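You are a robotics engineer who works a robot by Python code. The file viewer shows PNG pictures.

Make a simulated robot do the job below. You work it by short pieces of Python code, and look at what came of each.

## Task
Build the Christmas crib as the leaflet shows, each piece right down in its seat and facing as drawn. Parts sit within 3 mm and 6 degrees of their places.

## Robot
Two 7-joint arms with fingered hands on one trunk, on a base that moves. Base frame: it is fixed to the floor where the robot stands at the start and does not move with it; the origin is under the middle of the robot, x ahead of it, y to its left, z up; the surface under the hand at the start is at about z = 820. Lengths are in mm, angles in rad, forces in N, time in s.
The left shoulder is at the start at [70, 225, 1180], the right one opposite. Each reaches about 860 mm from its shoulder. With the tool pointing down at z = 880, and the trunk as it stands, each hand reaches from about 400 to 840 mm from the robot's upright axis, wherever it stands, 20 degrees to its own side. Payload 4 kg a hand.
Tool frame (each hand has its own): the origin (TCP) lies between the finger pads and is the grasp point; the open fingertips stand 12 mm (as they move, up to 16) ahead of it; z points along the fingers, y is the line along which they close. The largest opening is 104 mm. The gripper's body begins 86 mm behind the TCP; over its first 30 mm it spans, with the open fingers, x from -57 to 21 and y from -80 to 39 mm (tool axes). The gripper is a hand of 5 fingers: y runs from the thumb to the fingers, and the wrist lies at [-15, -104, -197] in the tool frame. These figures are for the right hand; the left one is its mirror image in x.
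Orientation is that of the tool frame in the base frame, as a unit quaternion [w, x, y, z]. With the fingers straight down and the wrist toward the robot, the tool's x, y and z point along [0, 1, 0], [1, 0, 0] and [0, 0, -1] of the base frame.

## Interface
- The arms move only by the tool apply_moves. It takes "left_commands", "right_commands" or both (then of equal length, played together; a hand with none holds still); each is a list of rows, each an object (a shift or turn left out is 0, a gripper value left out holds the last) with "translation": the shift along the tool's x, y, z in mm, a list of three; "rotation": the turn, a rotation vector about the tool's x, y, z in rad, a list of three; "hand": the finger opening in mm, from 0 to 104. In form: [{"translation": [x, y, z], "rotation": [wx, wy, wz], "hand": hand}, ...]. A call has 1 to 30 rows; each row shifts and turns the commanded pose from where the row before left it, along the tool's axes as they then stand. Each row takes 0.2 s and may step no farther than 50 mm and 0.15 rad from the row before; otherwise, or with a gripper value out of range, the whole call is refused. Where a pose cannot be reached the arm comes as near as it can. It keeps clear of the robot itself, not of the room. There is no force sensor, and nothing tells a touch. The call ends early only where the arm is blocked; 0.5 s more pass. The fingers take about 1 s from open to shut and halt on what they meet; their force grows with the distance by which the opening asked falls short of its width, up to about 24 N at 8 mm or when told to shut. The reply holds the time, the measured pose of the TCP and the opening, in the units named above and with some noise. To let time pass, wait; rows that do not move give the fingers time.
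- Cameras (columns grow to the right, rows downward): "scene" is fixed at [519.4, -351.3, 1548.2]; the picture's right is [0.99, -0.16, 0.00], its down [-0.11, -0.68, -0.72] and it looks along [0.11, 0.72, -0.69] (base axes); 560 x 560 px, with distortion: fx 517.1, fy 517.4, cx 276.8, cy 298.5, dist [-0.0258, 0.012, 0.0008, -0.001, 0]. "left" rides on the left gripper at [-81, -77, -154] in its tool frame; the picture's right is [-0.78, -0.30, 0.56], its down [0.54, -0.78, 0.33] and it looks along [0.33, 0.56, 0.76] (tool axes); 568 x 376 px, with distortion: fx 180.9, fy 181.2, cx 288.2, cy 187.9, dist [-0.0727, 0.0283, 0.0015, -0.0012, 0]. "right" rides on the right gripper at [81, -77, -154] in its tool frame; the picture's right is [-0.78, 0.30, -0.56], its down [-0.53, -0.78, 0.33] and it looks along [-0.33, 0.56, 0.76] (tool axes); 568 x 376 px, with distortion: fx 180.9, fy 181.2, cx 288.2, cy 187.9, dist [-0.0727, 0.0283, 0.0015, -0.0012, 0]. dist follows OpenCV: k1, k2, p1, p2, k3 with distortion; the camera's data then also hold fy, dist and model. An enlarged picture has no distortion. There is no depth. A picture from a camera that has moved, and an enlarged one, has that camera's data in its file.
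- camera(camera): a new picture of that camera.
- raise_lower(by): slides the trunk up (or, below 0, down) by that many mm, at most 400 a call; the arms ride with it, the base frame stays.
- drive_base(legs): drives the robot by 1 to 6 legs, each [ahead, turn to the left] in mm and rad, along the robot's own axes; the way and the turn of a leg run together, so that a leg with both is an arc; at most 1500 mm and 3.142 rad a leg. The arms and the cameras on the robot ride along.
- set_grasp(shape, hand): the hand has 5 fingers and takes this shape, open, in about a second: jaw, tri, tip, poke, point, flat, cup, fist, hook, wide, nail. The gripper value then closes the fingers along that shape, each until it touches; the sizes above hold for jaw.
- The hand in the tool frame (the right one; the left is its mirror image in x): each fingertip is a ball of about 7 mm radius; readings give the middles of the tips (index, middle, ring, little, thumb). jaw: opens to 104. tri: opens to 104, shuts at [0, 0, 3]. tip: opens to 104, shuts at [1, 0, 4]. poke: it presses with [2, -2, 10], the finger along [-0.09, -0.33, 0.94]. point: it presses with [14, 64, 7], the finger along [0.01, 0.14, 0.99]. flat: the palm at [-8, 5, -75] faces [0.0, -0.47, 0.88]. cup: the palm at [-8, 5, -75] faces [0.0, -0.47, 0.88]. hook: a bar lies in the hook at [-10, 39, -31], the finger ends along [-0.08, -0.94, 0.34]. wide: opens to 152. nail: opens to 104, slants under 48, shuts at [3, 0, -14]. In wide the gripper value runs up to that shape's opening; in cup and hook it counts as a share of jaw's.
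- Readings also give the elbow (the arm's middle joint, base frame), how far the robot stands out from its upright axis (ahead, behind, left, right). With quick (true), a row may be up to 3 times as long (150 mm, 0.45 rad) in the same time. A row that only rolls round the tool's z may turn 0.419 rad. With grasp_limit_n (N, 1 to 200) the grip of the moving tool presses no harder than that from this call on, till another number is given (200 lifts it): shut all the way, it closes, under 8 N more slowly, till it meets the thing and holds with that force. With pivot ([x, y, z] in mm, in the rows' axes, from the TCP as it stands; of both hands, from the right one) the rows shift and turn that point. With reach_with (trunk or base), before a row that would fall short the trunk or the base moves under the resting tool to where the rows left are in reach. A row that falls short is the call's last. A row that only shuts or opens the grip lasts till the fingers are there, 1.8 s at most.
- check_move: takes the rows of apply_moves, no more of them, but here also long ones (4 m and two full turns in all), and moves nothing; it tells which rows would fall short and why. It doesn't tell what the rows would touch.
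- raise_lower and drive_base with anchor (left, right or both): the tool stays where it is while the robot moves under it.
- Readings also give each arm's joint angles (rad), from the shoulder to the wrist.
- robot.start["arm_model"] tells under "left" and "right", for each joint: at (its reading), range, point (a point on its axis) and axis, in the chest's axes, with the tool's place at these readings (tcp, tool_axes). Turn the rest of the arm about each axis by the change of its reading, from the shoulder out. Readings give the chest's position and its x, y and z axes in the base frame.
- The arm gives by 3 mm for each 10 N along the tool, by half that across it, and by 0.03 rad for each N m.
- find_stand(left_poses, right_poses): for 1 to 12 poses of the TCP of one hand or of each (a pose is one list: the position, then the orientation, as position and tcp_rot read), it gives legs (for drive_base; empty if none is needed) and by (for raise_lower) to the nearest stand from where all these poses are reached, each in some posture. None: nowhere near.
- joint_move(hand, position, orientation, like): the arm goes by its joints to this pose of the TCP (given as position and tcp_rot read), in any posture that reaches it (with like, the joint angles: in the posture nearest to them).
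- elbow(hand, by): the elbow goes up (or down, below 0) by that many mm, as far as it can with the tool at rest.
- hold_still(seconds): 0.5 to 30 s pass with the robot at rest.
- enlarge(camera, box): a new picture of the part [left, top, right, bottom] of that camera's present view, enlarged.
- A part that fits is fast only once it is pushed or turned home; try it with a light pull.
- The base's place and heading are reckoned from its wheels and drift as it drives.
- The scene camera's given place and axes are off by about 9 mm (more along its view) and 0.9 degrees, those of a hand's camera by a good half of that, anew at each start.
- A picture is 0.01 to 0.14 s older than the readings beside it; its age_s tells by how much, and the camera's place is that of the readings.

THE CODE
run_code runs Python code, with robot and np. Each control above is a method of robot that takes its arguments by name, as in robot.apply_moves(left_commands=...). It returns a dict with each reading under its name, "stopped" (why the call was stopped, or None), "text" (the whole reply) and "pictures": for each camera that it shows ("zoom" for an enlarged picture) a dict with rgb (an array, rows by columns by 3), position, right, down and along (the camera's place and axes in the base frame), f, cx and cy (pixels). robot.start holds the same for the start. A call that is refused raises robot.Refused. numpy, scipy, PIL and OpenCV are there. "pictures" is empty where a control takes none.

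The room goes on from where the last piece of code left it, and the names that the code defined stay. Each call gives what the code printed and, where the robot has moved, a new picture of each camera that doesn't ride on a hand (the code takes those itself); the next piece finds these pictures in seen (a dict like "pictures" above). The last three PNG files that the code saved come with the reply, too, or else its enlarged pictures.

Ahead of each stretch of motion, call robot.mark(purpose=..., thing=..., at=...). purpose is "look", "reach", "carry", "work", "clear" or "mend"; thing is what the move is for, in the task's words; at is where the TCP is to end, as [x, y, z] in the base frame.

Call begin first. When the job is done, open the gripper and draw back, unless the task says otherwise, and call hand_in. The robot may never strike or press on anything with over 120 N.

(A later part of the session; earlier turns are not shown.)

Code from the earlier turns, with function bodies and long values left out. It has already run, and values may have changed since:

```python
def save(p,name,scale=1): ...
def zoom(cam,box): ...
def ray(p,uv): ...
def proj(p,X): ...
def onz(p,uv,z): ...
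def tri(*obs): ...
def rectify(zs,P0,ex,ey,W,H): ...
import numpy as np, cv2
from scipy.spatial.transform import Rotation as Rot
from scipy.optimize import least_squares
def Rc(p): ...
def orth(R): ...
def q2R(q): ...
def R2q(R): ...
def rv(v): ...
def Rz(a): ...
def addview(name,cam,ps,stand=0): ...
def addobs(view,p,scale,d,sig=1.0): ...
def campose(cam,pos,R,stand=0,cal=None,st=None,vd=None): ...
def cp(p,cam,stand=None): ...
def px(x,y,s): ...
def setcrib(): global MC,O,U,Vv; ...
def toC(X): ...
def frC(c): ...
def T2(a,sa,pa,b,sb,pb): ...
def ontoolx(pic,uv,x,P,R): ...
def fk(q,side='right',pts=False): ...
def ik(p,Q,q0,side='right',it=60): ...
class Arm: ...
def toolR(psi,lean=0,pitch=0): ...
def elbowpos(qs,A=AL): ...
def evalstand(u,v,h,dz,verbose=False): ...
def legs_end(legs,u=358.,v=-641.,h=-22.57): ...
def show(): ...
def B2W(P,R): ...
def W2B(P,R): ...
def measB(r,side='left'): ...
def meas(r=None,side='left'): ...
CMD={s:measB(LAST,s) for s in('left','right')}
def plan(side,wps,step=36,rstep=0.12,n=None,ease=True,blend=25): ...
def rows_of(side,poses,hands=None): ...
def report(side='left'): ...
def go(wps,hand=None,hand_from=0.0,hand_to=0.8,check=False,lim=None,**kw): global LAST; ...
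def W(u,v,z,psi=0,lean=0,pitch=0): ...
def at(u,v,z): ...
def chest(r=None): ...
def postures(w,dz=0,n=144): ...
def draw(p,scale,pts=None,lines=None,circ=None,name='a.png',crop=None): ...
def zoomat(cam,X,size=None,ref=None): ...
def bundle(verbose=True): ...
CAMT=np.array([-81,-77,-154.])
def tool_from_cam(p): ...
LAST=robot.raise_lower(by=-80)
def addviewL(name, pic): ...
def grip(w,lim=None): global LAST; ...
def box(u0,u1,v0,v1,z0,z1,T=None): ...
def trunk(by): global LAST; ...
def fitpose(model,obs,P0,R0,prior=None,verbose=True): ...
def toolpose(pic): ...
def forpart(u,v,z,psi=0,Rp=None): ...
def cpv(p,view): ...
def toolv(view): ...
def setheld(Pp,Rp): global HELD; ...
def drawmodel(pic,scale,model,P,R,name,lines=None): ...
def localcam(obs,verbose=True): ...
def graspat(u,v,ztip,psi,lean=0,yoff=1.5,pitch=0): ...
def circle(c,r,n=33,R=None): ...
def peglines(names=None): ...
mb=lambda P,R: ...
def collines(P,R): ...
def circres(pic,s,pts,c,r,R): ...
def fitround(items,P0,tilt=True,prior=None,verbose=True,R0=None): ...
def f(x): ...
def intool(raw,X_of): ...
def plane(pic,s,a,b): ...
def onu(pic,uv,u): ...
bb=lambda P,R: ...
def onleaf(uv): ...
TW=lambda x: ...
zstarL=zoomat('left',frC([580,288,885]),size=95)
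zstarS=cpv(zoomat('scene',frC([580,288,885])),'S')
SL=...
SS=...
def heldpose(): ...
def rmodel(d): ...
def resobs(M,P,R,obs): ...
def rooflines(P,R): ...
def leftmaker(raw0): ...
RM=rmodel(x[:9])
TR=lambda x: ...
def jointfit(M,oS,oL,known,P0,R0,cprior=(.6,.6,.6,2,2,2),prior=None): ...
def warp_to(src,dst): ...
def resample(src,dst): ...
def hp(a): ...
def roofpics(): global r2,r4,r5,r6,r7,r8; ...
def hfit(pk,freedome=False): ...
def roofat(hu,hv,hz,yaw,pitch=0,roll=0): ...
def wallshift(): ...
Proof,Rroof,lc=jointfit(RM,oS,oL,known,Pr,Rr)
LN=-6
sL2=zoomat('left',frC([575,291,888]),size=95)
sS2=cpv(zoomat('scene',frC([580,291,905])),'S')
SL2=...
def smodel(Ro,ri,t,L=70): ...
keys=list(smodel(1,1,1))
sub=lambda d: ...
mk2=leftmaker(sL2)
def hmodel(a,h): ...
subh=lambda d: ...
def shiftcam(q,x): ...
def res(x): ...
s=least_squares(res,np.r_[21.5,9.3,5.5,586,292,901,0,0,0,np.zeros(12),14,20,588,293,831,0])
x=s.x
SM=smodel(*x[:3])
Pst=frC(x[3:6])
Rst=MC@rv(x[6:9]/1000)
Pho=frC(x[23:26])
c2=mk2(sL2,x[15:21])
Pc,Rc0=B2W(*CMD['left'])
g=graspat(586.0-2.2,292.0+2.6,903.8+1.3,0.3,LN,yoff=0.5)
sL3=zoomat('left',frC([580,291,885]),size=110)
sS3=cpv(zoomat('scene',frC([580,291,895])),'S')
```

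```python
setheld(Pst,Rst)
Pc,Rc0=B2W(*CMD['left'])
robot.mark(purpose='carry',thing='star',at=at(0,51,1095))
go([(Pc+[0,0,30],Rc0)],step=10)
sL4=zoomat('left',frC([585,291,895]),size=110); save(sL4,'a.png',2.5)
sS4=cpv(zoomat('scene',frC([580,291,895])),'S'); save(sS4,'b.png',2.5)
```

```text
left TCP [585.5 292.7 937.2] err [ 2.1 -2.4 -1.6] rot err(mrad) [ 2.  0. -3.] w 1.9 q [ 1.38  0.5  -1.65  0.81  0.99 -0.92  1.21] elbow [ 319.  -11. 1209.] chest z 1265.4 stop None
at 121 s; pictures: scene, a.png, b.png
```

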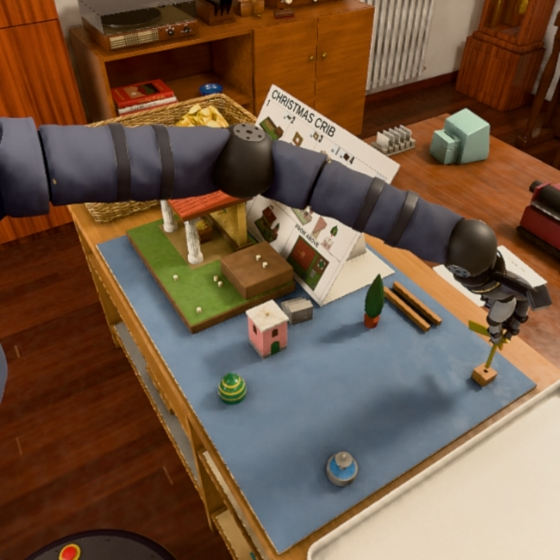

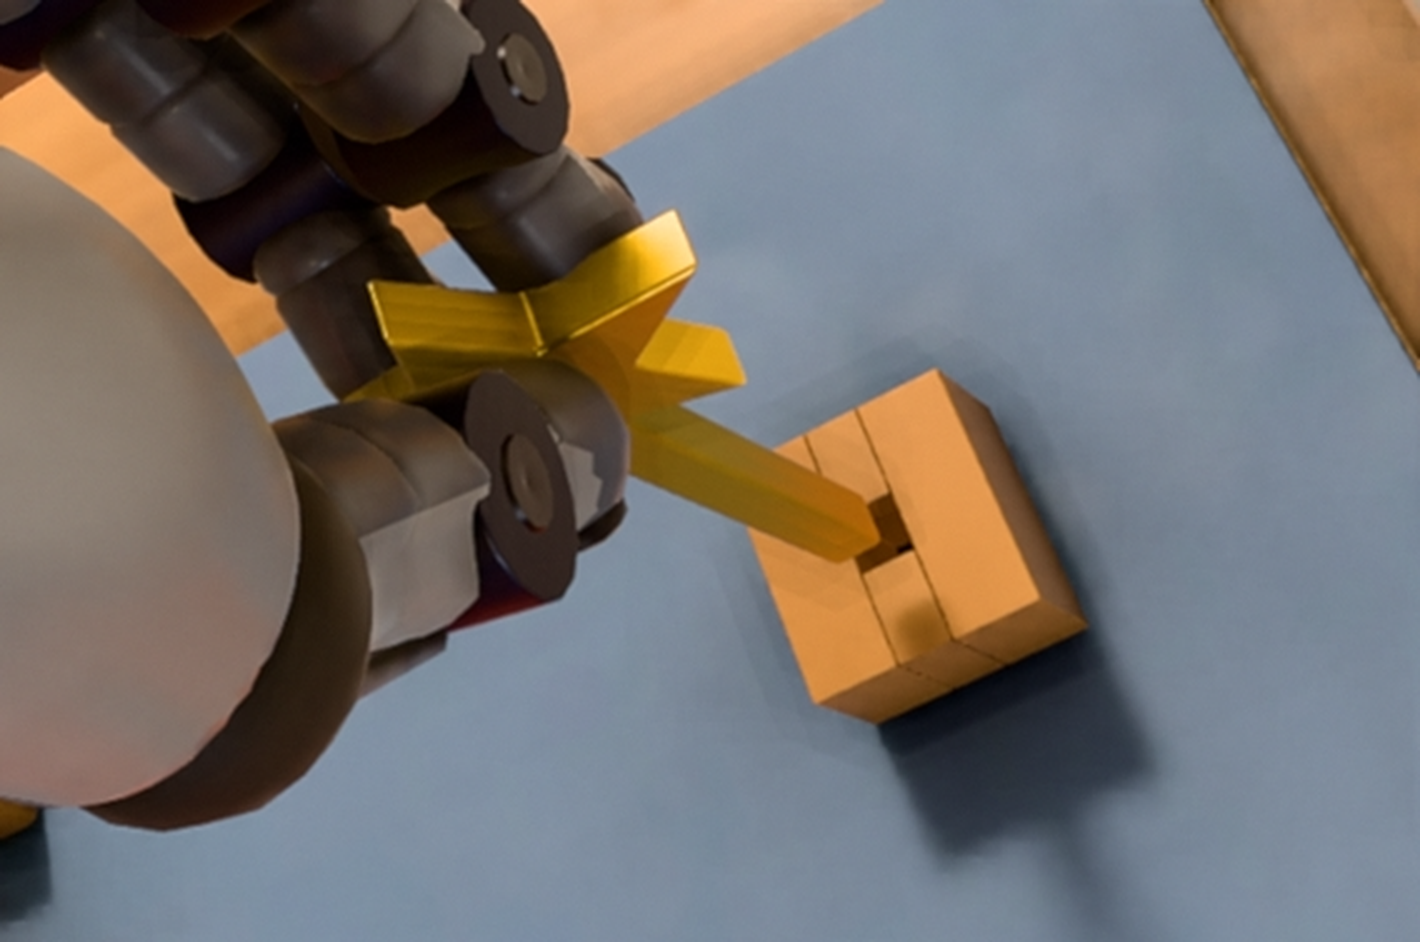

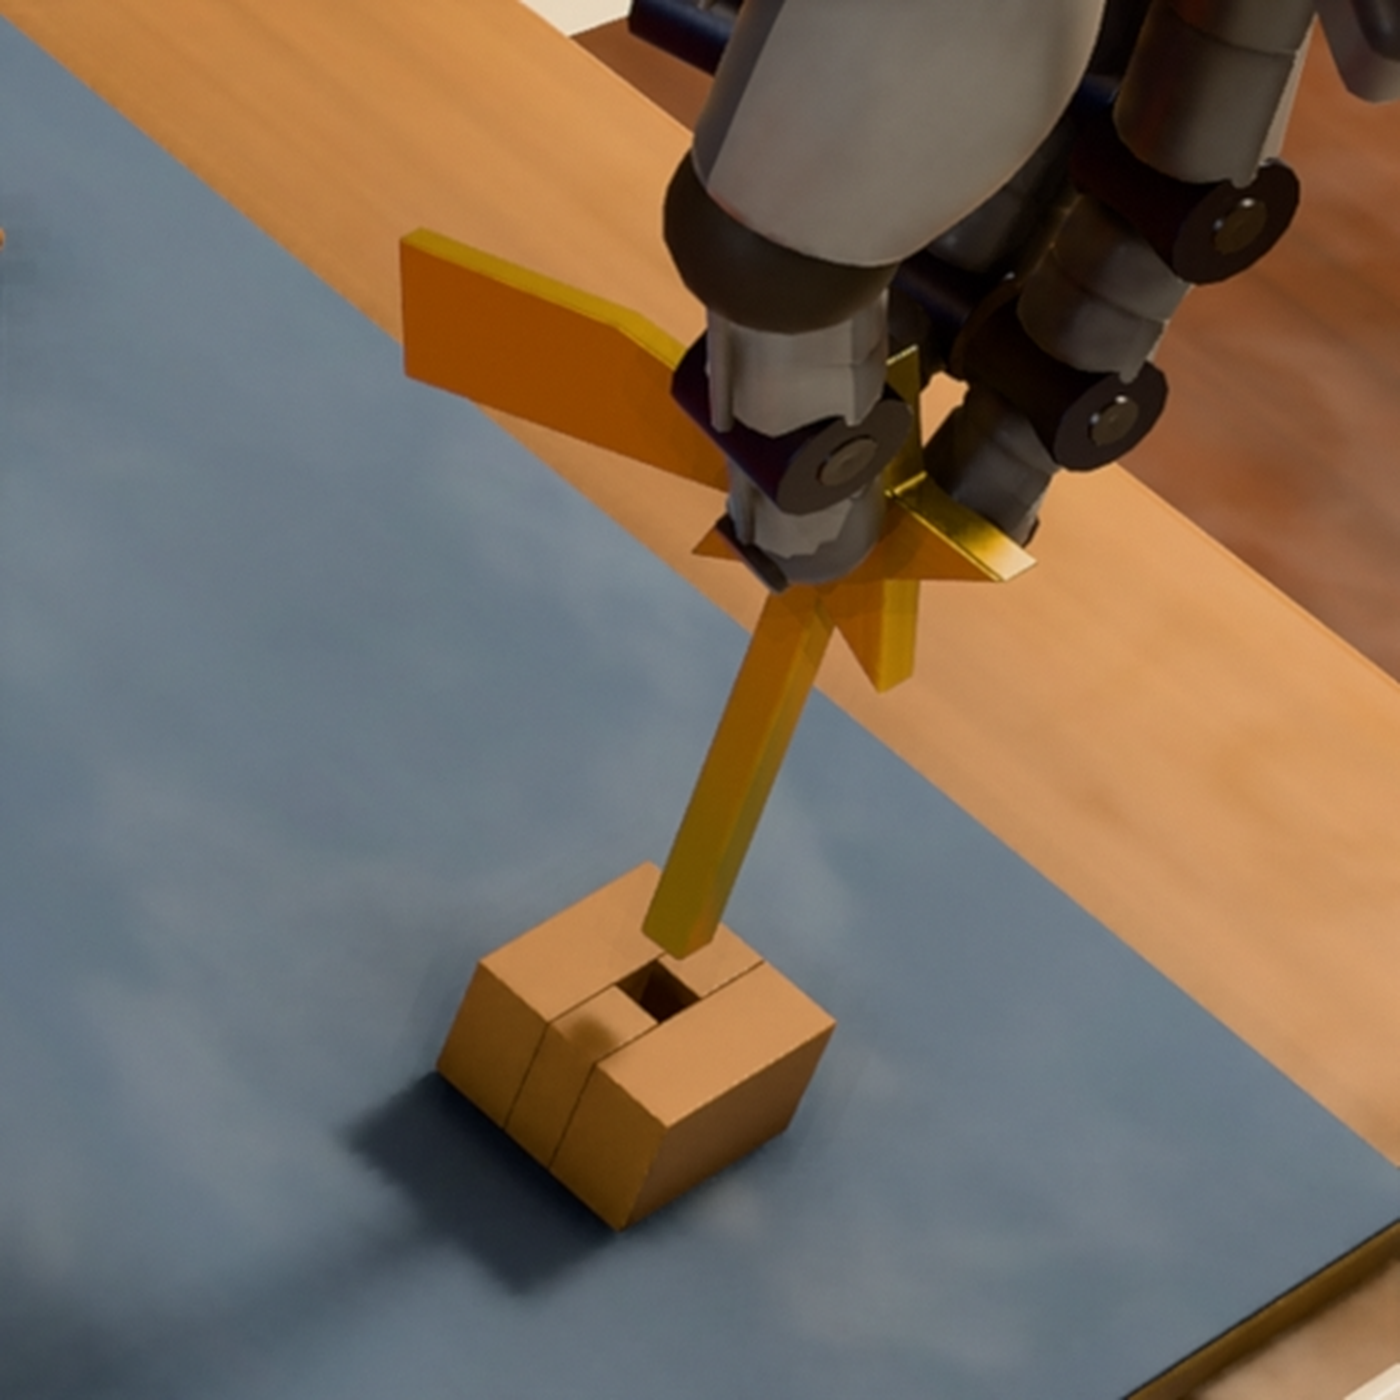

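```python
HO=toC(Proof+Rroof@np.array(RM['h'])); print(HO)
wps=[forpart(540,250,1000),forpart(330,90,1100),forpart(120,55,1130),forpart(HO[0]+12,HO[1]+1,1128,-0.5),forpart(HO[0]+0.3,HO[1],HO[2]+69.6+8,-0.5)]
t=go(wps,check=True,step=38); print(t[:60])
if t.startswith('every'):
    go(wps,step=38,blend=15)
    Pr,Rr=heldpose()
    SM.update(sFL=(-3,-2.83,-69.6),sFR=(3,-2.83,-69.6),sBR=(3,2.83,-69.6),sBL=(-3,2.83,-69.6))
    def starlines(P,R):
        T=lambda k:P+R@np.array(SM[k],float); up=R@[0,0,55]
        return [[T(k) for k in ['top','itr','rt','ir','lr']],[T(k) for k in ['top','itl','lt','il','ll']],[T('sFL')+up,T('sFL'),T('sFR'),T('sFR')+up],[T('sFR'),T('sBR'),T('sBR')+up]]
    TH=lambda x:Proof+Rroof@np.array(x,float)
    holelines=[([TH([a,b+.3,58.7]) for a,b in [(-3.5,-3.5),(3.5,-3.5),(3.5,3.5),(-3.5,3.5),(-3.5,-3.5)]],(0,255,0))]
    s1=cpv(zoomat('scene',frC([0,50,1080])),'S'); draw(s1,2.5,lines=starlines(Pr,Rr)+holelines,name='a.png')
    s2=zoomat('left',frC([0,50,1075]),size=95); draw(s2,2.5,lines=starlines(Pr,Rr)+holelines,name='b.png')
```

```text
[-7.24096461e-01  4.99336476e+01  1.03985435e+03]
every row is in reach
left fingertips at the last pose, as n
left TCP [  -2.1   52.9 1122.3] err [ 0.6 -0.2 -2.1] rot err(mrad) [-1.  1. -4.] w 1.9 q [ 1.87  2.27 -1.46  1.84  1.44 -1.31  0.15] elbow [ -53. -343. 1205.] chest z 1263.6 stop None
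at 125 s; pictures: scene, a.png, b.png
```

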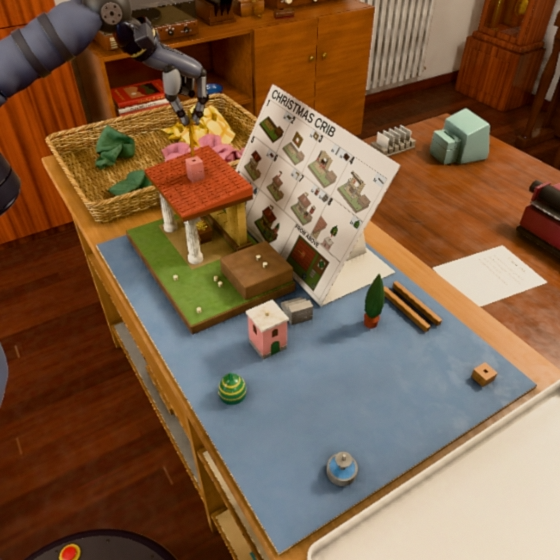

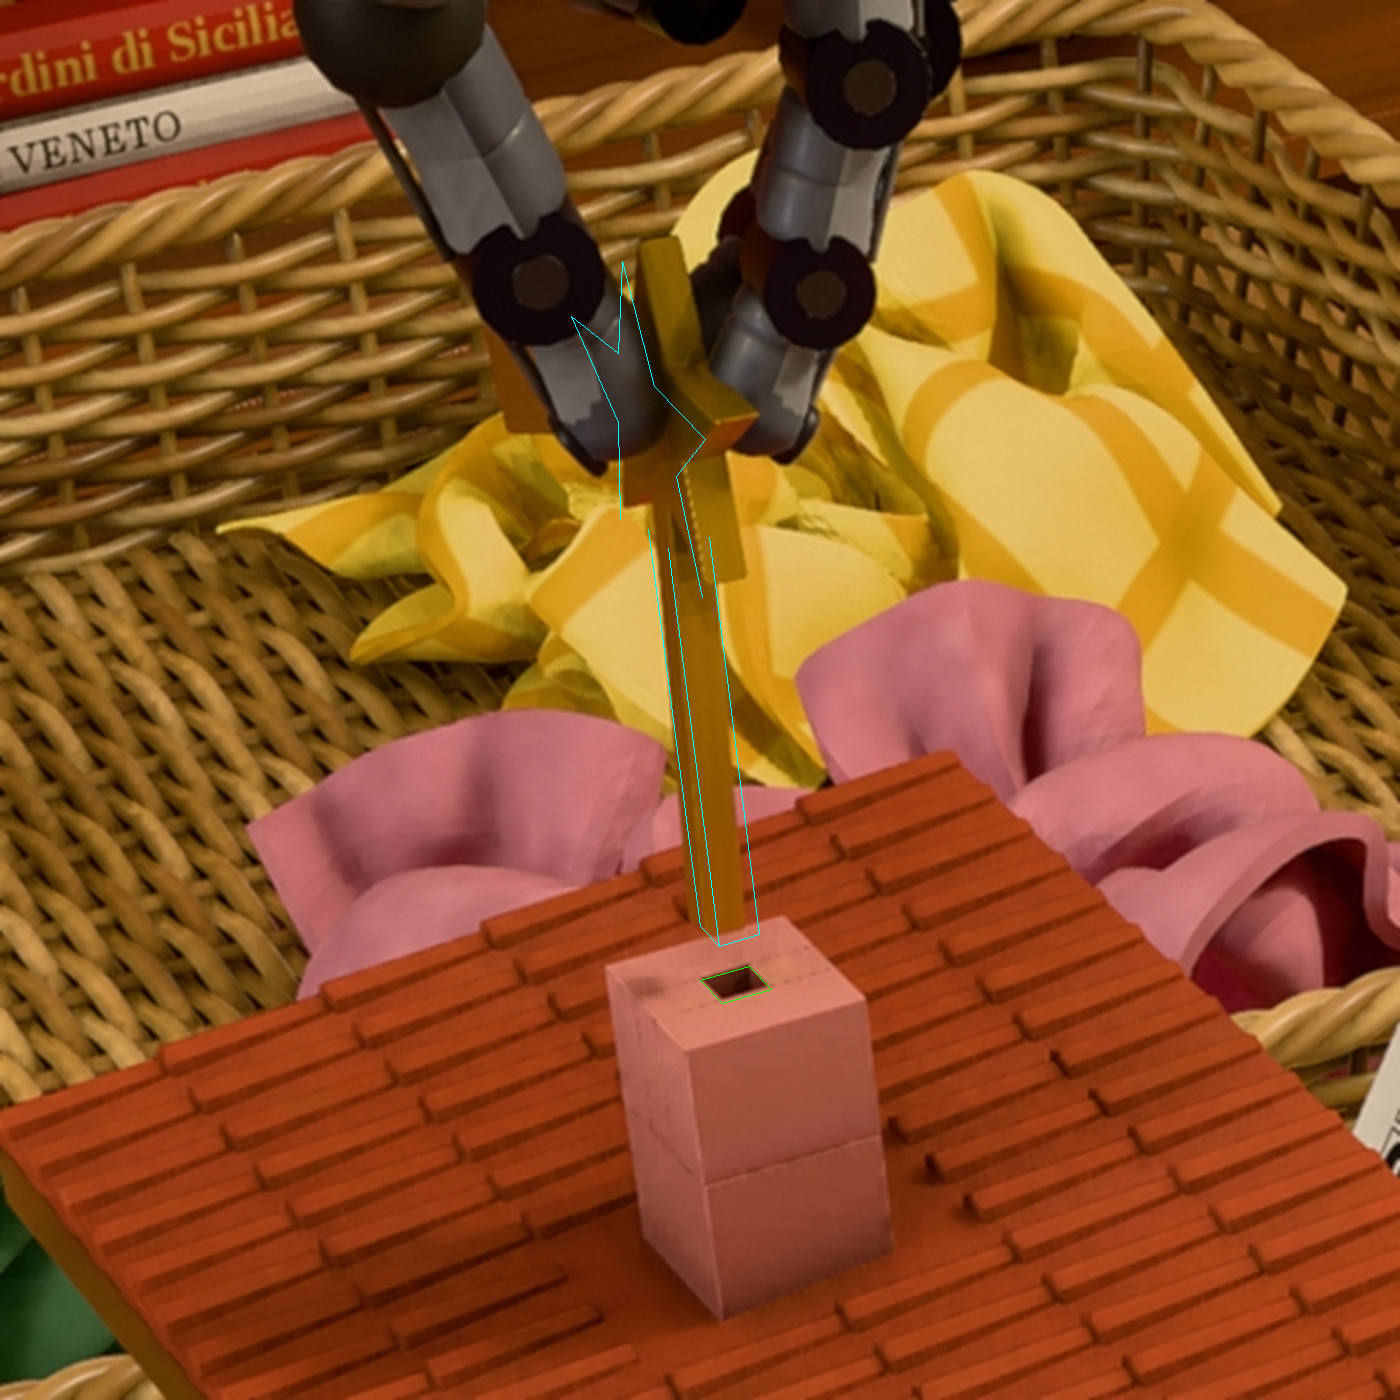

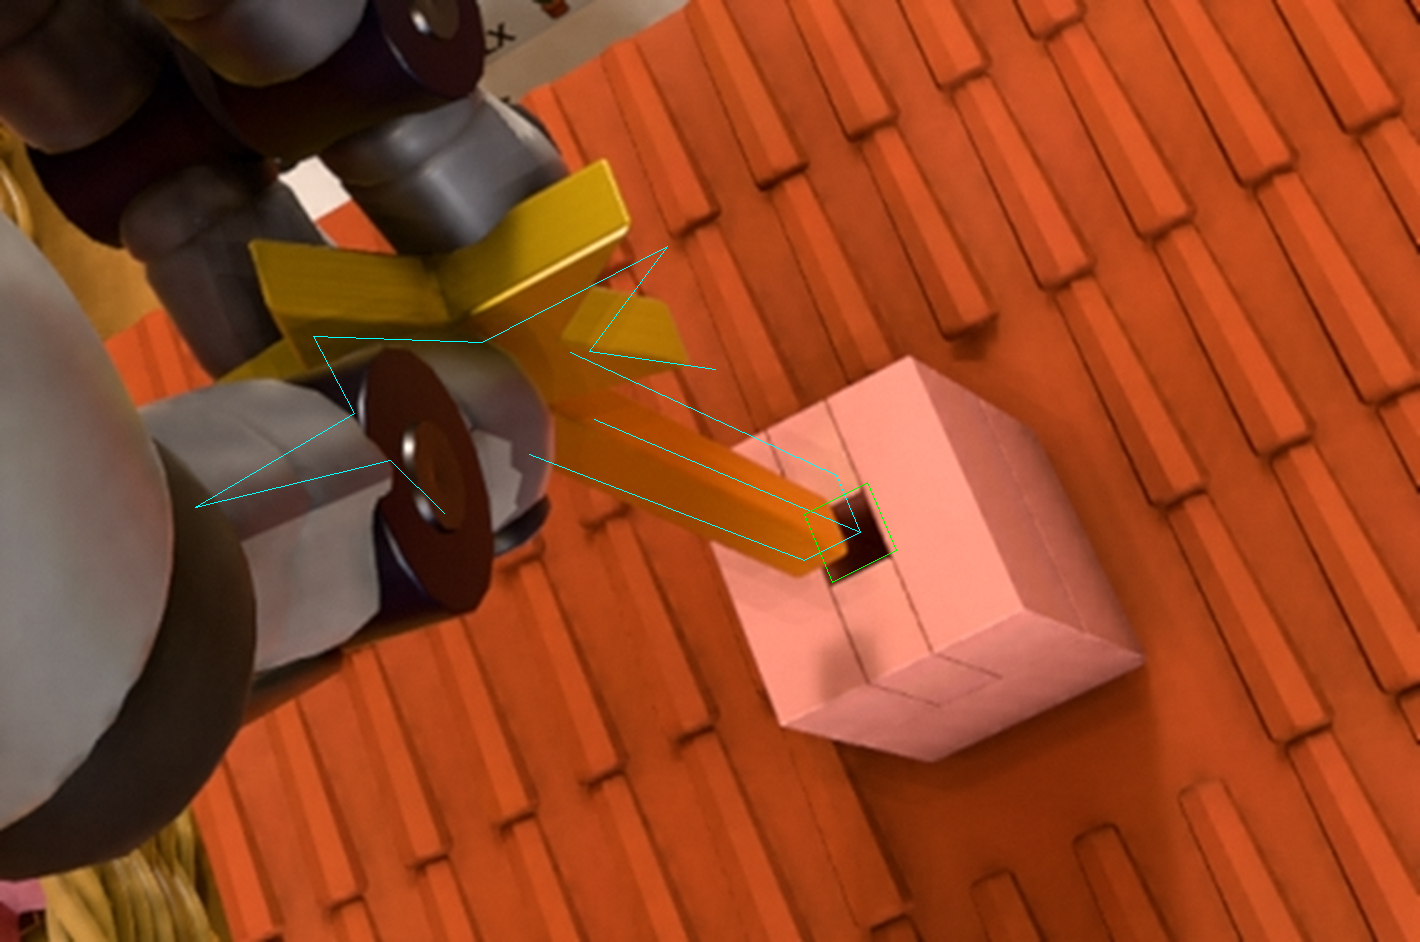

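```python
draw(s1,7,name='a.png',crop=(1600,2200,2600,3200)); draw(s2,5,name='b.png',crop=(1300,600,2400,1600)); draw(s1,5,name='c.png',crop=(950,400,1750,1300))
```

```text
at 125 s; pictures: a.png, b.png, c.png
```

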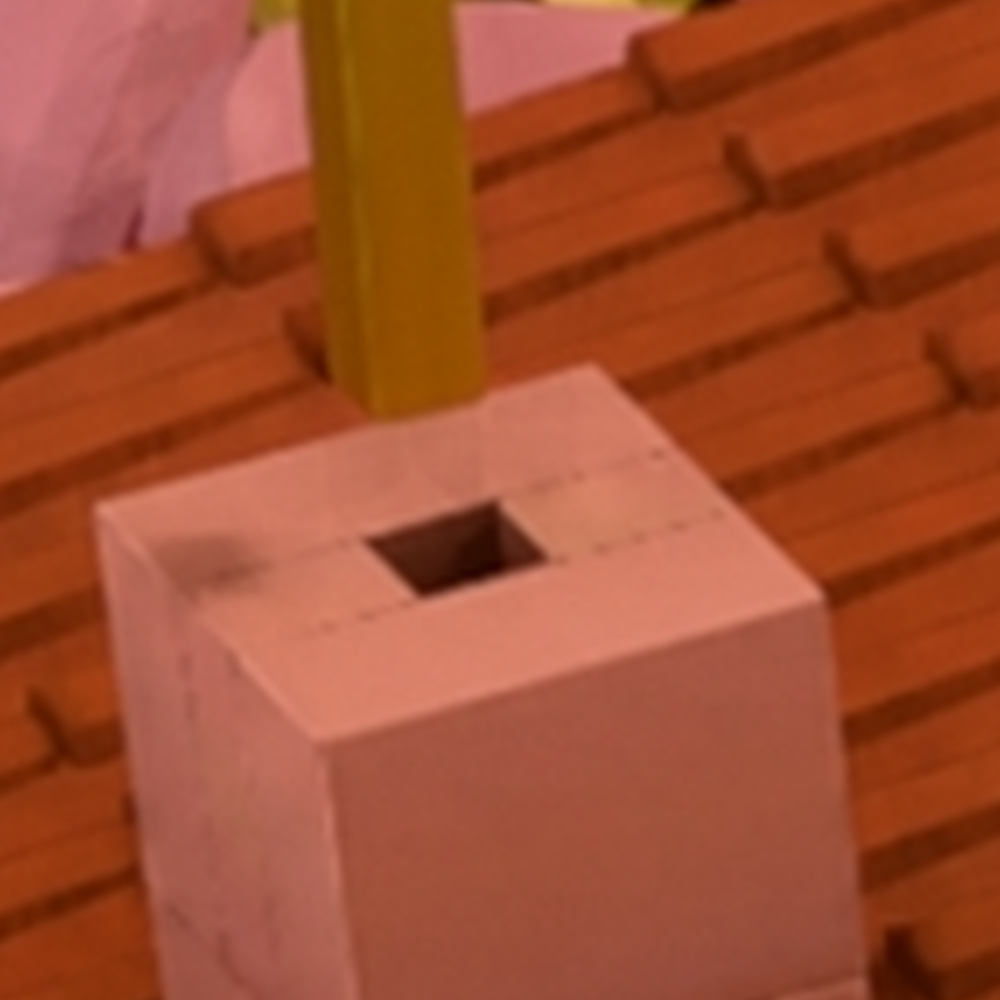

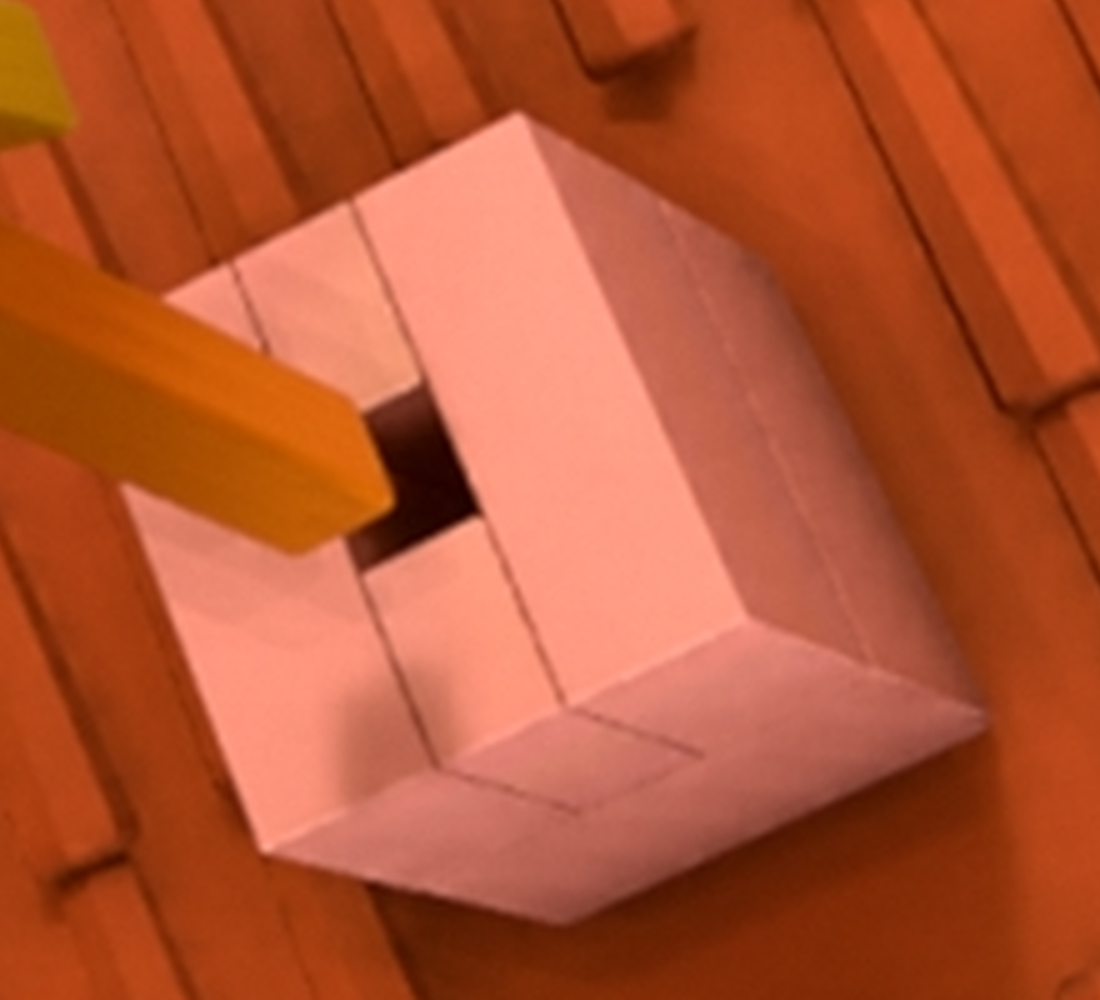

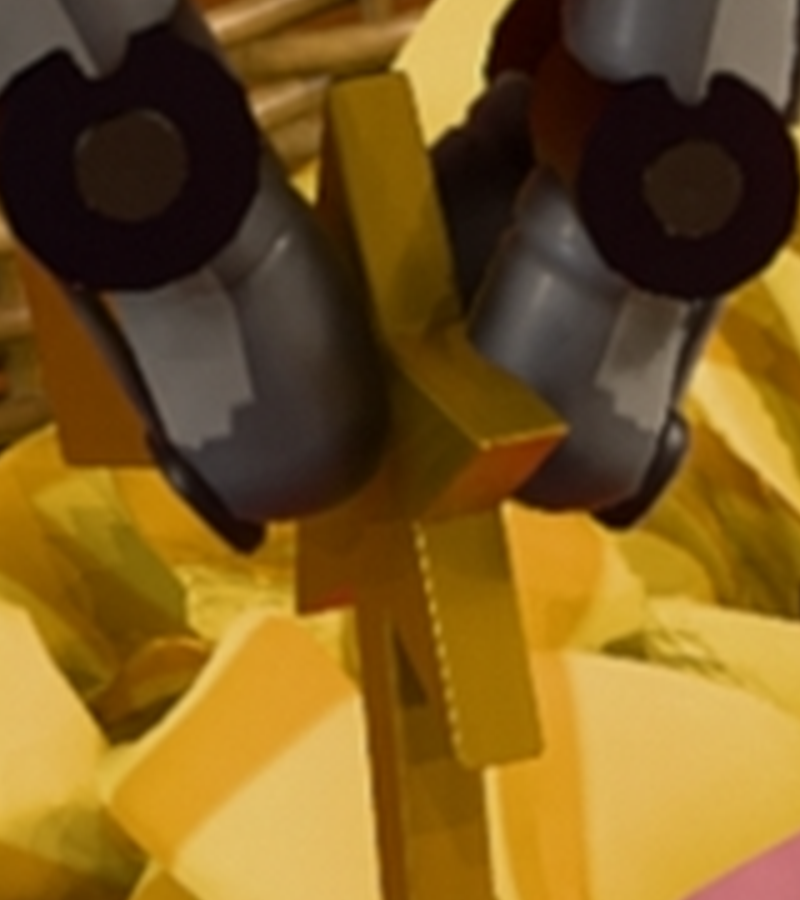

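```python
off=lambda d,o:{k:(v[0]+o[0],v[1]+o[1]) for k,v in d.items()}
CHM=dict(RM); hh=3.45; CHM.update(oFL=(-hh,.3-hh,58.7),oBL=(-hh,.3+hh,58.7),oBR=(hh,.3+hh,58.7),oFR=(hh,.3-hh,58.7))
def starfit(chS,chL,stS,stL,P0,R0,freeL=True):
    mk=leftmaker(chL[0][0])
    def M_(x):
        M=dict(SM); L=STL+x[0]; a=STA+x[1]; M.update(sFL=(-a,-a,-L),sFR=(a,-a,-L),sBR=(a,a,-L),sBL=(-a,a,-L)); return M
    def res(x):
        P=P0+MC@x[:3]; R=rv(MC@x[3:6]/1000)@R0; c=x[6:12]; Pc_=Proof+MC@x[12:15]; M=M_(x[15:17]); L=lambda o:[(mk(a,c),b,d) for a,b,d in o]
        return np.r_[resobs(CHM,Pc_,Rroof,chS+L(chL)),resobs(M,P,R,stS+L(stL)),c/np.array([.6,.6,.6,2,2,2])*.2,x[12:15]/np.array([1,1,.3])*.2,x[15:17]*(0.05 if freeL else 5)]
    s=least_squares(res,np.zeros(17)); x=s.x; P=P0+MC@x[:3]; R=rv(MC@x[3:6]/1000)@R0; M=M_(x[15:17]); Pc_=Proof+MC@x[12:15]
    tip=toC(P+R@np.array([0,0,M['sFL'][2]])); hole=toC(Pc_+Rroof@np.array(CHM['h']))
    print('star',np.round(toC(P),1),np.round(np.degrees(Rot.from_matrix(MC.T@R).as_rotvec()),2),'cam',np.round(x[6:12],1),'L,a',STL+x[15],STA+x[16]); print(np.round(s.fun,1)); print('tip',np.round(tip,2),'hole',np.round(hole,2),'diff',np.round(tip-hole,2))
    return P,R,M,hole
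STL,STA=69.6,2.85
chS=[(s1,7,off(dict(cFL=(96,507),cBL=(594,362),cBR=(826,596),cFR=(323,746),oFL=(364,540),oBL=(497,500),oBR=(549,559),oFR=(416,598)),(1600,2200)))]
chL=[(s2,5,off(dict(cBR=(521,110),cFR=(747,619),cFL=(262,853),bFR=(992,716),mFR=(872,666),oBR=(424,380),oFR=(483,515),oFL=(362,573)),(1300,600)))]
stS=[(s1,7,off(dict(sFL=(328,376),sFR=(376,424),sBR=(489,394)),(1600,2200))),(s1,5,off(dict(top=(329,84),topB=(402,70),rt=(481,446),rtB=(568,428),lr=(462,770),lrB=(545,755),ll=(297,615),itr=(385,337)),(950,400)))]
stL=[(s2,5,off(dict(sFL=(296,559),sFR=(398,507),sBR=(351,399)),(1300,600))),(s2,2.5,dict(top=(272,315),topB=(250,240),rt=(631,228),rtB=(606,158),lr=(689,365),ir=(561,337)))]
Pf,Rf,SM2,HO=starfit(chS,chL,stS,stL,Pr,Rr)
```

```text
star [  -1.8   51.8 1118.3] [-2.56 -0.26 -0.04] cam [ 0.3 -0.  -0.6 -0.7 -0.2 -1. ] L,a 69.5782983666236 2.7592189638777627
[ 0.1 -0.1 -0.1  0.2 -0.2 -0.  -0.1 -0.3 -0.2 -0.1 -0.1  0.   0.3  0.2
  0.3  0.2 -0.2  0.2 -0.1 -0.2  0.1 -0.3 -0.   0.2  0.2  0.2  0.1 -0.1
  0.1 -0.1 -0.2  0.1  0.  -0.1  0.1 -0.  -0.1  0.1 -0.2  0.3  0.5  0.2
  0.2 -0.1  0.  -0.1 -0.  -0.2 -0.1 -0.4 -0.1 -0.  -0.2  0.2 -0.  -0.
  0.  -0.   0.1 -0.1  0.1 -0.2  0.1 -0.1  0.   0.  -0.1  0.1  0.   0.1
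 -0.2  0.3  0.1 -0.  -0.2 -0.1 -0.  -0.1 -0.   0.   0.2 -0.  -0. ]
tip [  -1.44   48.67 1048.81] hole [-9.30000e-01  4.99400e+01  1.04015e+03] diff [-0.51 -1.27  8.66]
at 125 s; pictures: none, as the robot has not moved
```

```python
SM=SM2; STL,STA=69.58,2.76; setheld(Pf,Rf)
go([forpart(HO[0],HO[1],HO[2]+STL+2.2,-0.5)],n=3,ease=False)
Pr,Rr=heldpose()
holelines=[([frC(HO+[a,b,0]) for a,b in [(-3.45,-3.45),(3.45,-3.45),(3.45,3.45),(-3.45,3.45),(-3.45,-3.45)]],(0,255,0))]
s1=cpv(zoomat('scene',frC([0,50,1080])),'S'); s2=zoomat('left',frC([0,50,1075]),size=95)
draw(s1,7,lines=starlines(Pr,Rr)+holelines,name='a.png',crop=(1600,2200,2600,3200)); draw(s2,5,lines=starlines(Pr,Rr)+holelines,name='b.png',crop=(1300,600,2400,1600)); draw(s1,5,lines=starlines(Pr,Rr),name='c.png',crop=(950,400,1750,1300))
```

```text
left TCP [8.0000e-01 5.0900e+01 1.1173e+03] err [ 2.5 -0.1 -0.8] rot err(mrad) [ 0.  0. -4.] w 1.9 q [ 1.89  2.31 -1.49  1.88  1.42 -1.26  0.14] elbow [ -50. -350. 1200.] chest z 1263.6 stop None
at 126 s; pictures: scene, a.png, b.png, c.png
```

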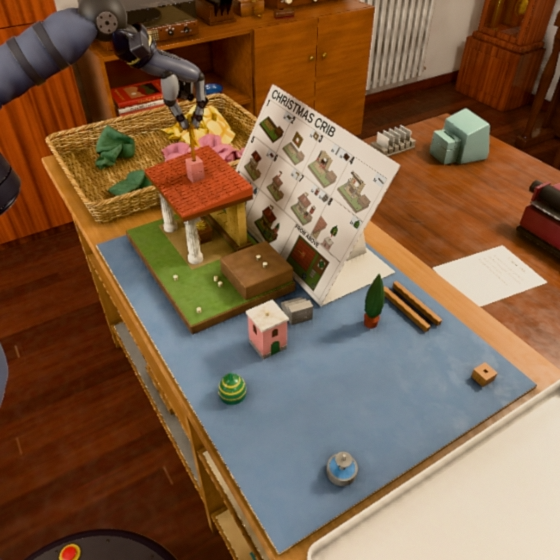

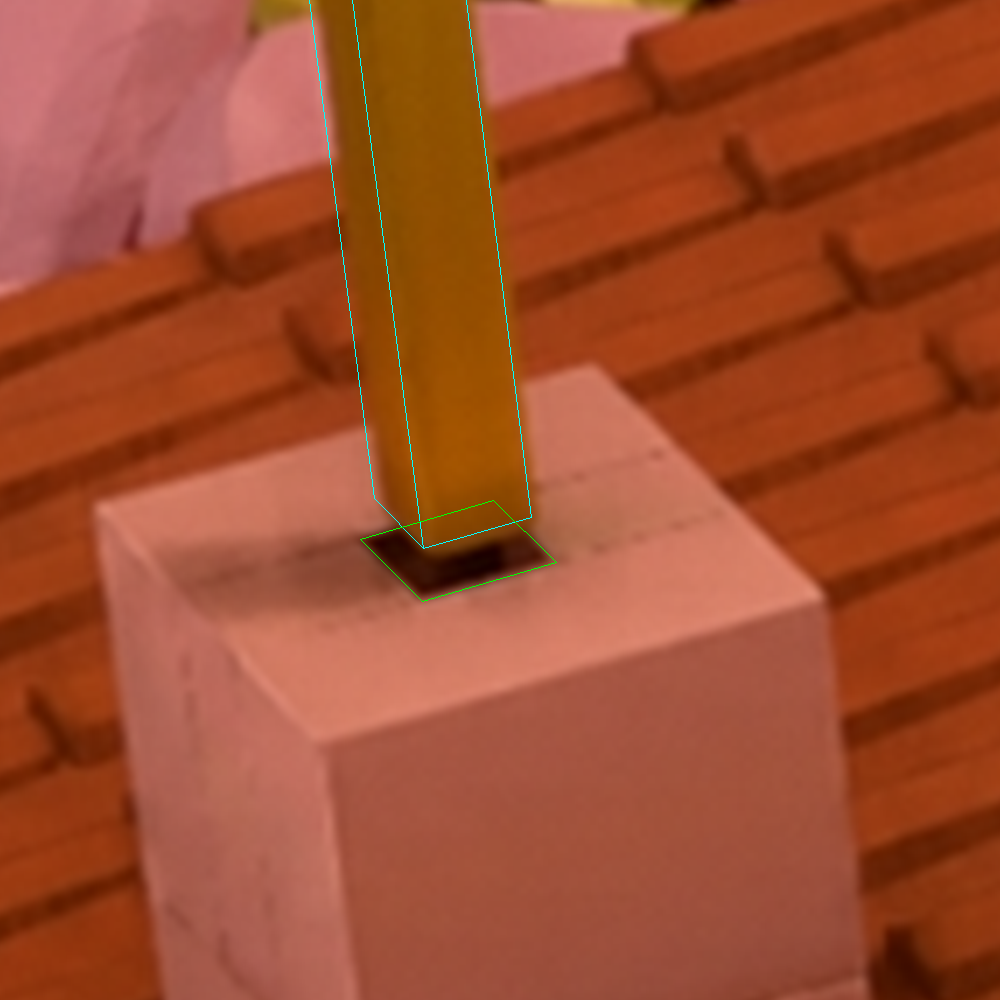

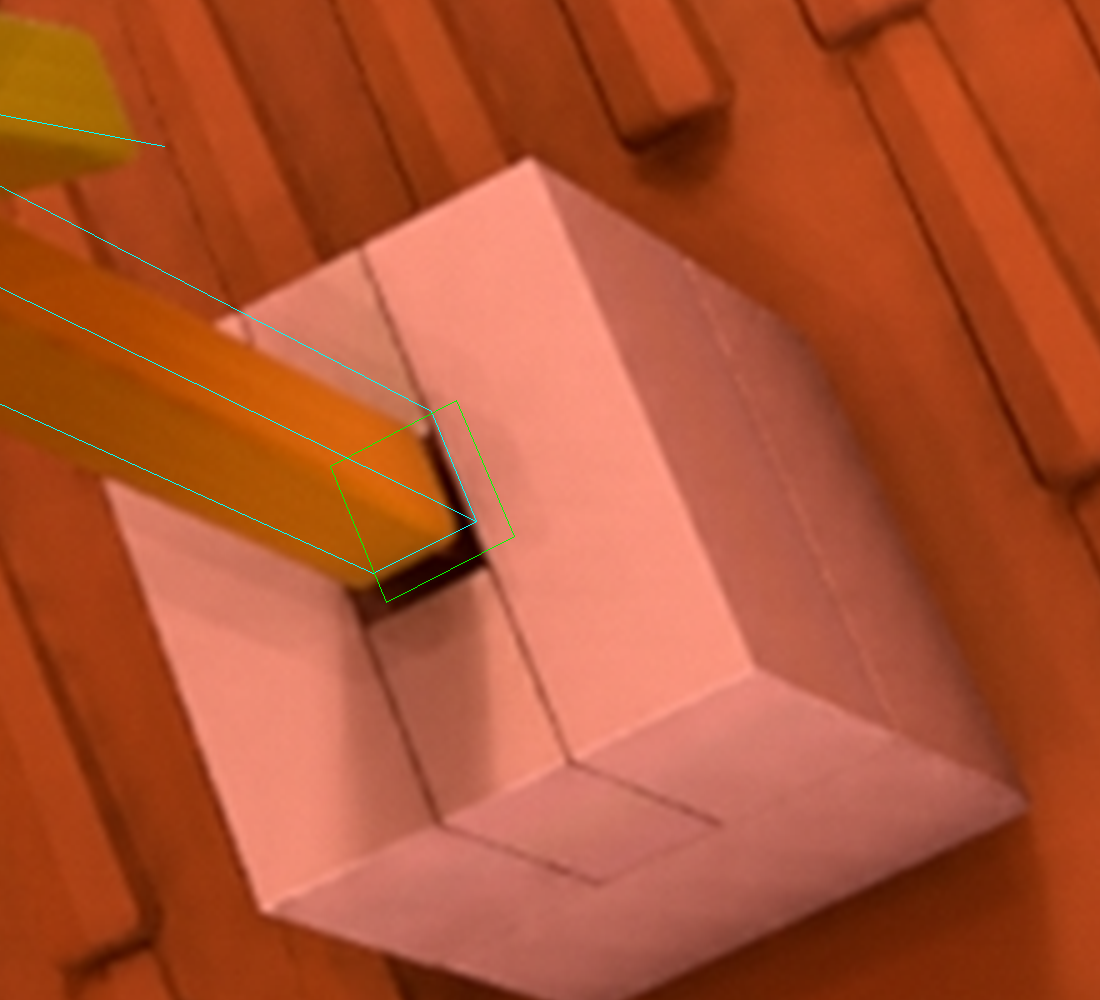

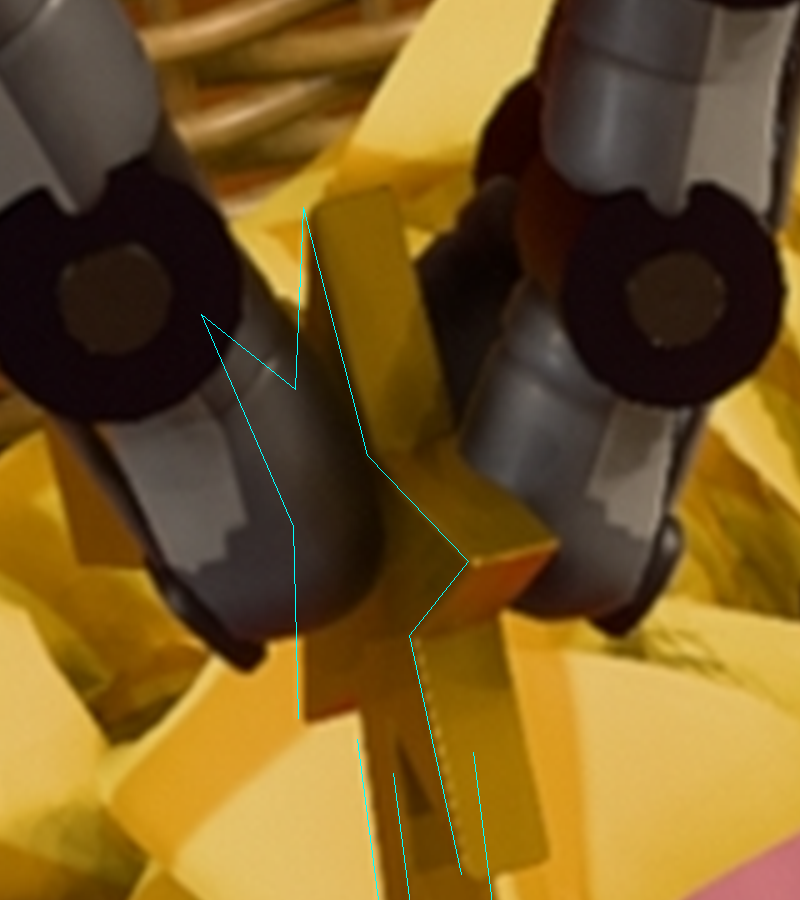

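```python
chS=[(s1,7,chS[0][2])]
chL=[(s2,5,off(dict(cBR=(531,154),cFR=(755,668),cFL=(261,913),bFR=(1030,805),oFR=(490,565),oFL=(366,627)),(1300,600)))]
stS=[(s1,7,off(dict(sFL=(382,503),sFR=(432,556),sBR=(539,522)),(1600,2200))),(s1,5,off(dict(top=(311,207),topB=(387,187),rt=(474,563),rtB=(559,541),lr=(470,880),lrB=(552,862),ll=(303,722)),(950,400)))]
stL=[(s2,5,off(dict(sFL=(359,595),sFR=(460,541),sBR=(412,431),lr=(138,158)),(1300,600)))]
Pf,Rf,_,HO=starfit(chS,chL,stS,stL,Pr,Rr,freeL=False)
```

```text
star [-8.0000e-01  5.0200e+01  1.1117e+03] [-0.03 -0.13  0.03] cam [ 0.1 -0.  -0.7 -0.7 -1.3 -0.4] L,a 69.58009473671399 2.762437876189359
[ 0.1 -0.1 -0.1  0.2 -0.2 -0.  -0.1 -0.3 -0.2 -0.1 -0.1  0.   0.3  0.2
  0.3  0.2 -0.1  0.3 -0.1 -0.1  0.2 -0.3  0.  -0.   0.1 -0.1 -0.1  0.1
 -0.   0.1 -0.  -0.1 -0.   0.  -0.2  0.2  0.3  0.2  0.1  0.   0.1  0.
 -0.1 -0.2 -0.1 -0.5 -0.   0.1 -0.1 -0.1  0.  -0.1  0.1 -0.   0.1  0.3
  0.  -0.  -0.2 -0.1 -0.1 -0.  -0.  -0.   0.2  0.   0. ]
tip [-6.30000e-01  5.01600e+01  1.04214e+03] hole [-9.30000e-01  4.99300e+01  1.04015e+03] diff [0.31 0.23 1.99]
at 126 s; pictures: none, as the robot has not moved
```

```python
setheld(Pf,Rf)
go([forpart(HO[0],HO[1],HO[2]+STL+1.0,-0.3),forpart(HO[0],HO[1],HO[2]+STL-6,-0.3)],n=4,ease=False,blend=0.5)
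Pr,Rr=heldpose()
s1=cpv(zoomat('scene',frC([0,50,1080])),'S'); draw(s1,2.5,lines=starlines(Pr,Rr)+holelines,name='a.png',crop=(400,200,1100,1200))
```

```text
left TCP [   0.    49.6 1109.9] err [ 1.9 -1.2 -0.2] rot err(mrad) [-5. -2. -6.] w 1.9 q [ 1.9   2.32 -1.51  1.88  1.42 -1.25  0.13] elbow [ -52. -352. 1196.] chest z 1260.7 stop None
at 128 s; pictures: scene, a.png
```

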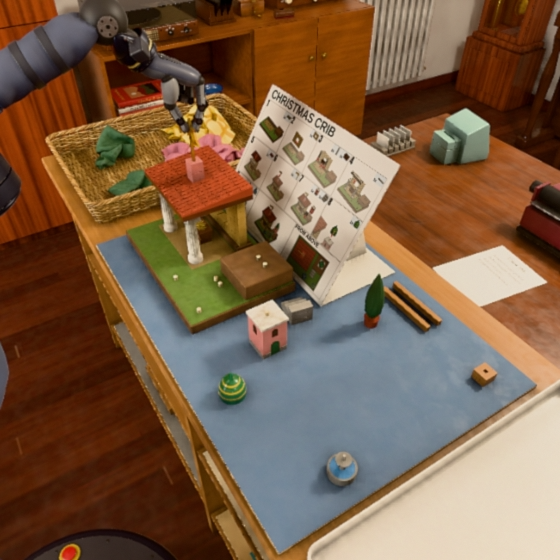

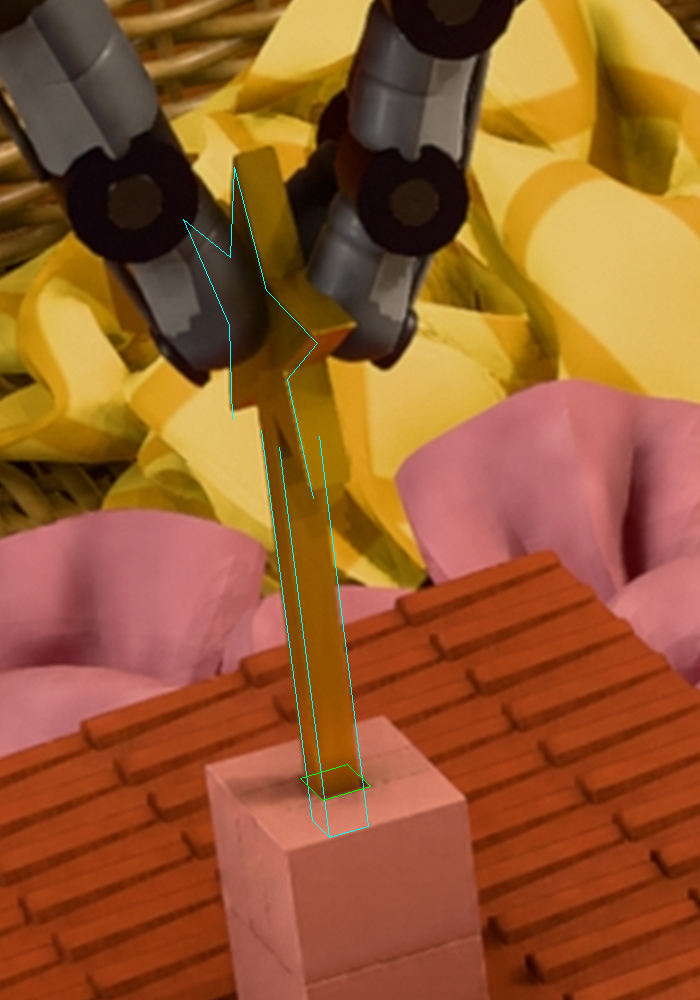

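```python
robot.mark(purpose='work',thing='star',at=at(0,51,1095))
go([forpart(HO[0],HO[1],HO[2]+STL-21.8,-0.3)],n=5,ease=False)
Pr,Rr=frC([HO[0],HO[1],HO[2]+STL-20.1]),MC
s1=cpv(zoomat('scene',frC([0,50,1080])),'S'); draw(s1,2.5,lines=starlines(Pr,Rr)+holelines,name='a.png',crop=(400,200,1100,1200))
s2=zoomat('left',frC([0,50,1075]),size=95); draw(s2,2.5,lines=starlines(Pr,Rr)+holelines,name='b.png'); print(LAST['left_fingertips'])
```

```text
left TCP [-1.0000e-01  4.9400e+01  1.0953e+03] err [ 1.8 -1.3  1. ] rot err(mrad) [-2. -3. -6.] w 1.4 q [ 1.91  2.33 -1.55  1.88  1.4  -1.21  0.12] elbow [ -50. -357. 1194.] chest z 1260.7 stop None
[[-7.4, 5.9, 4.3], [9.5, 5.6, 3.2], [24.9, -4.7, -64.0], [37.3, -6.0, -69.8], [-0.4, -8.9, 2.6]]
at 129 s; pictures: scene, a.png, b.png
```

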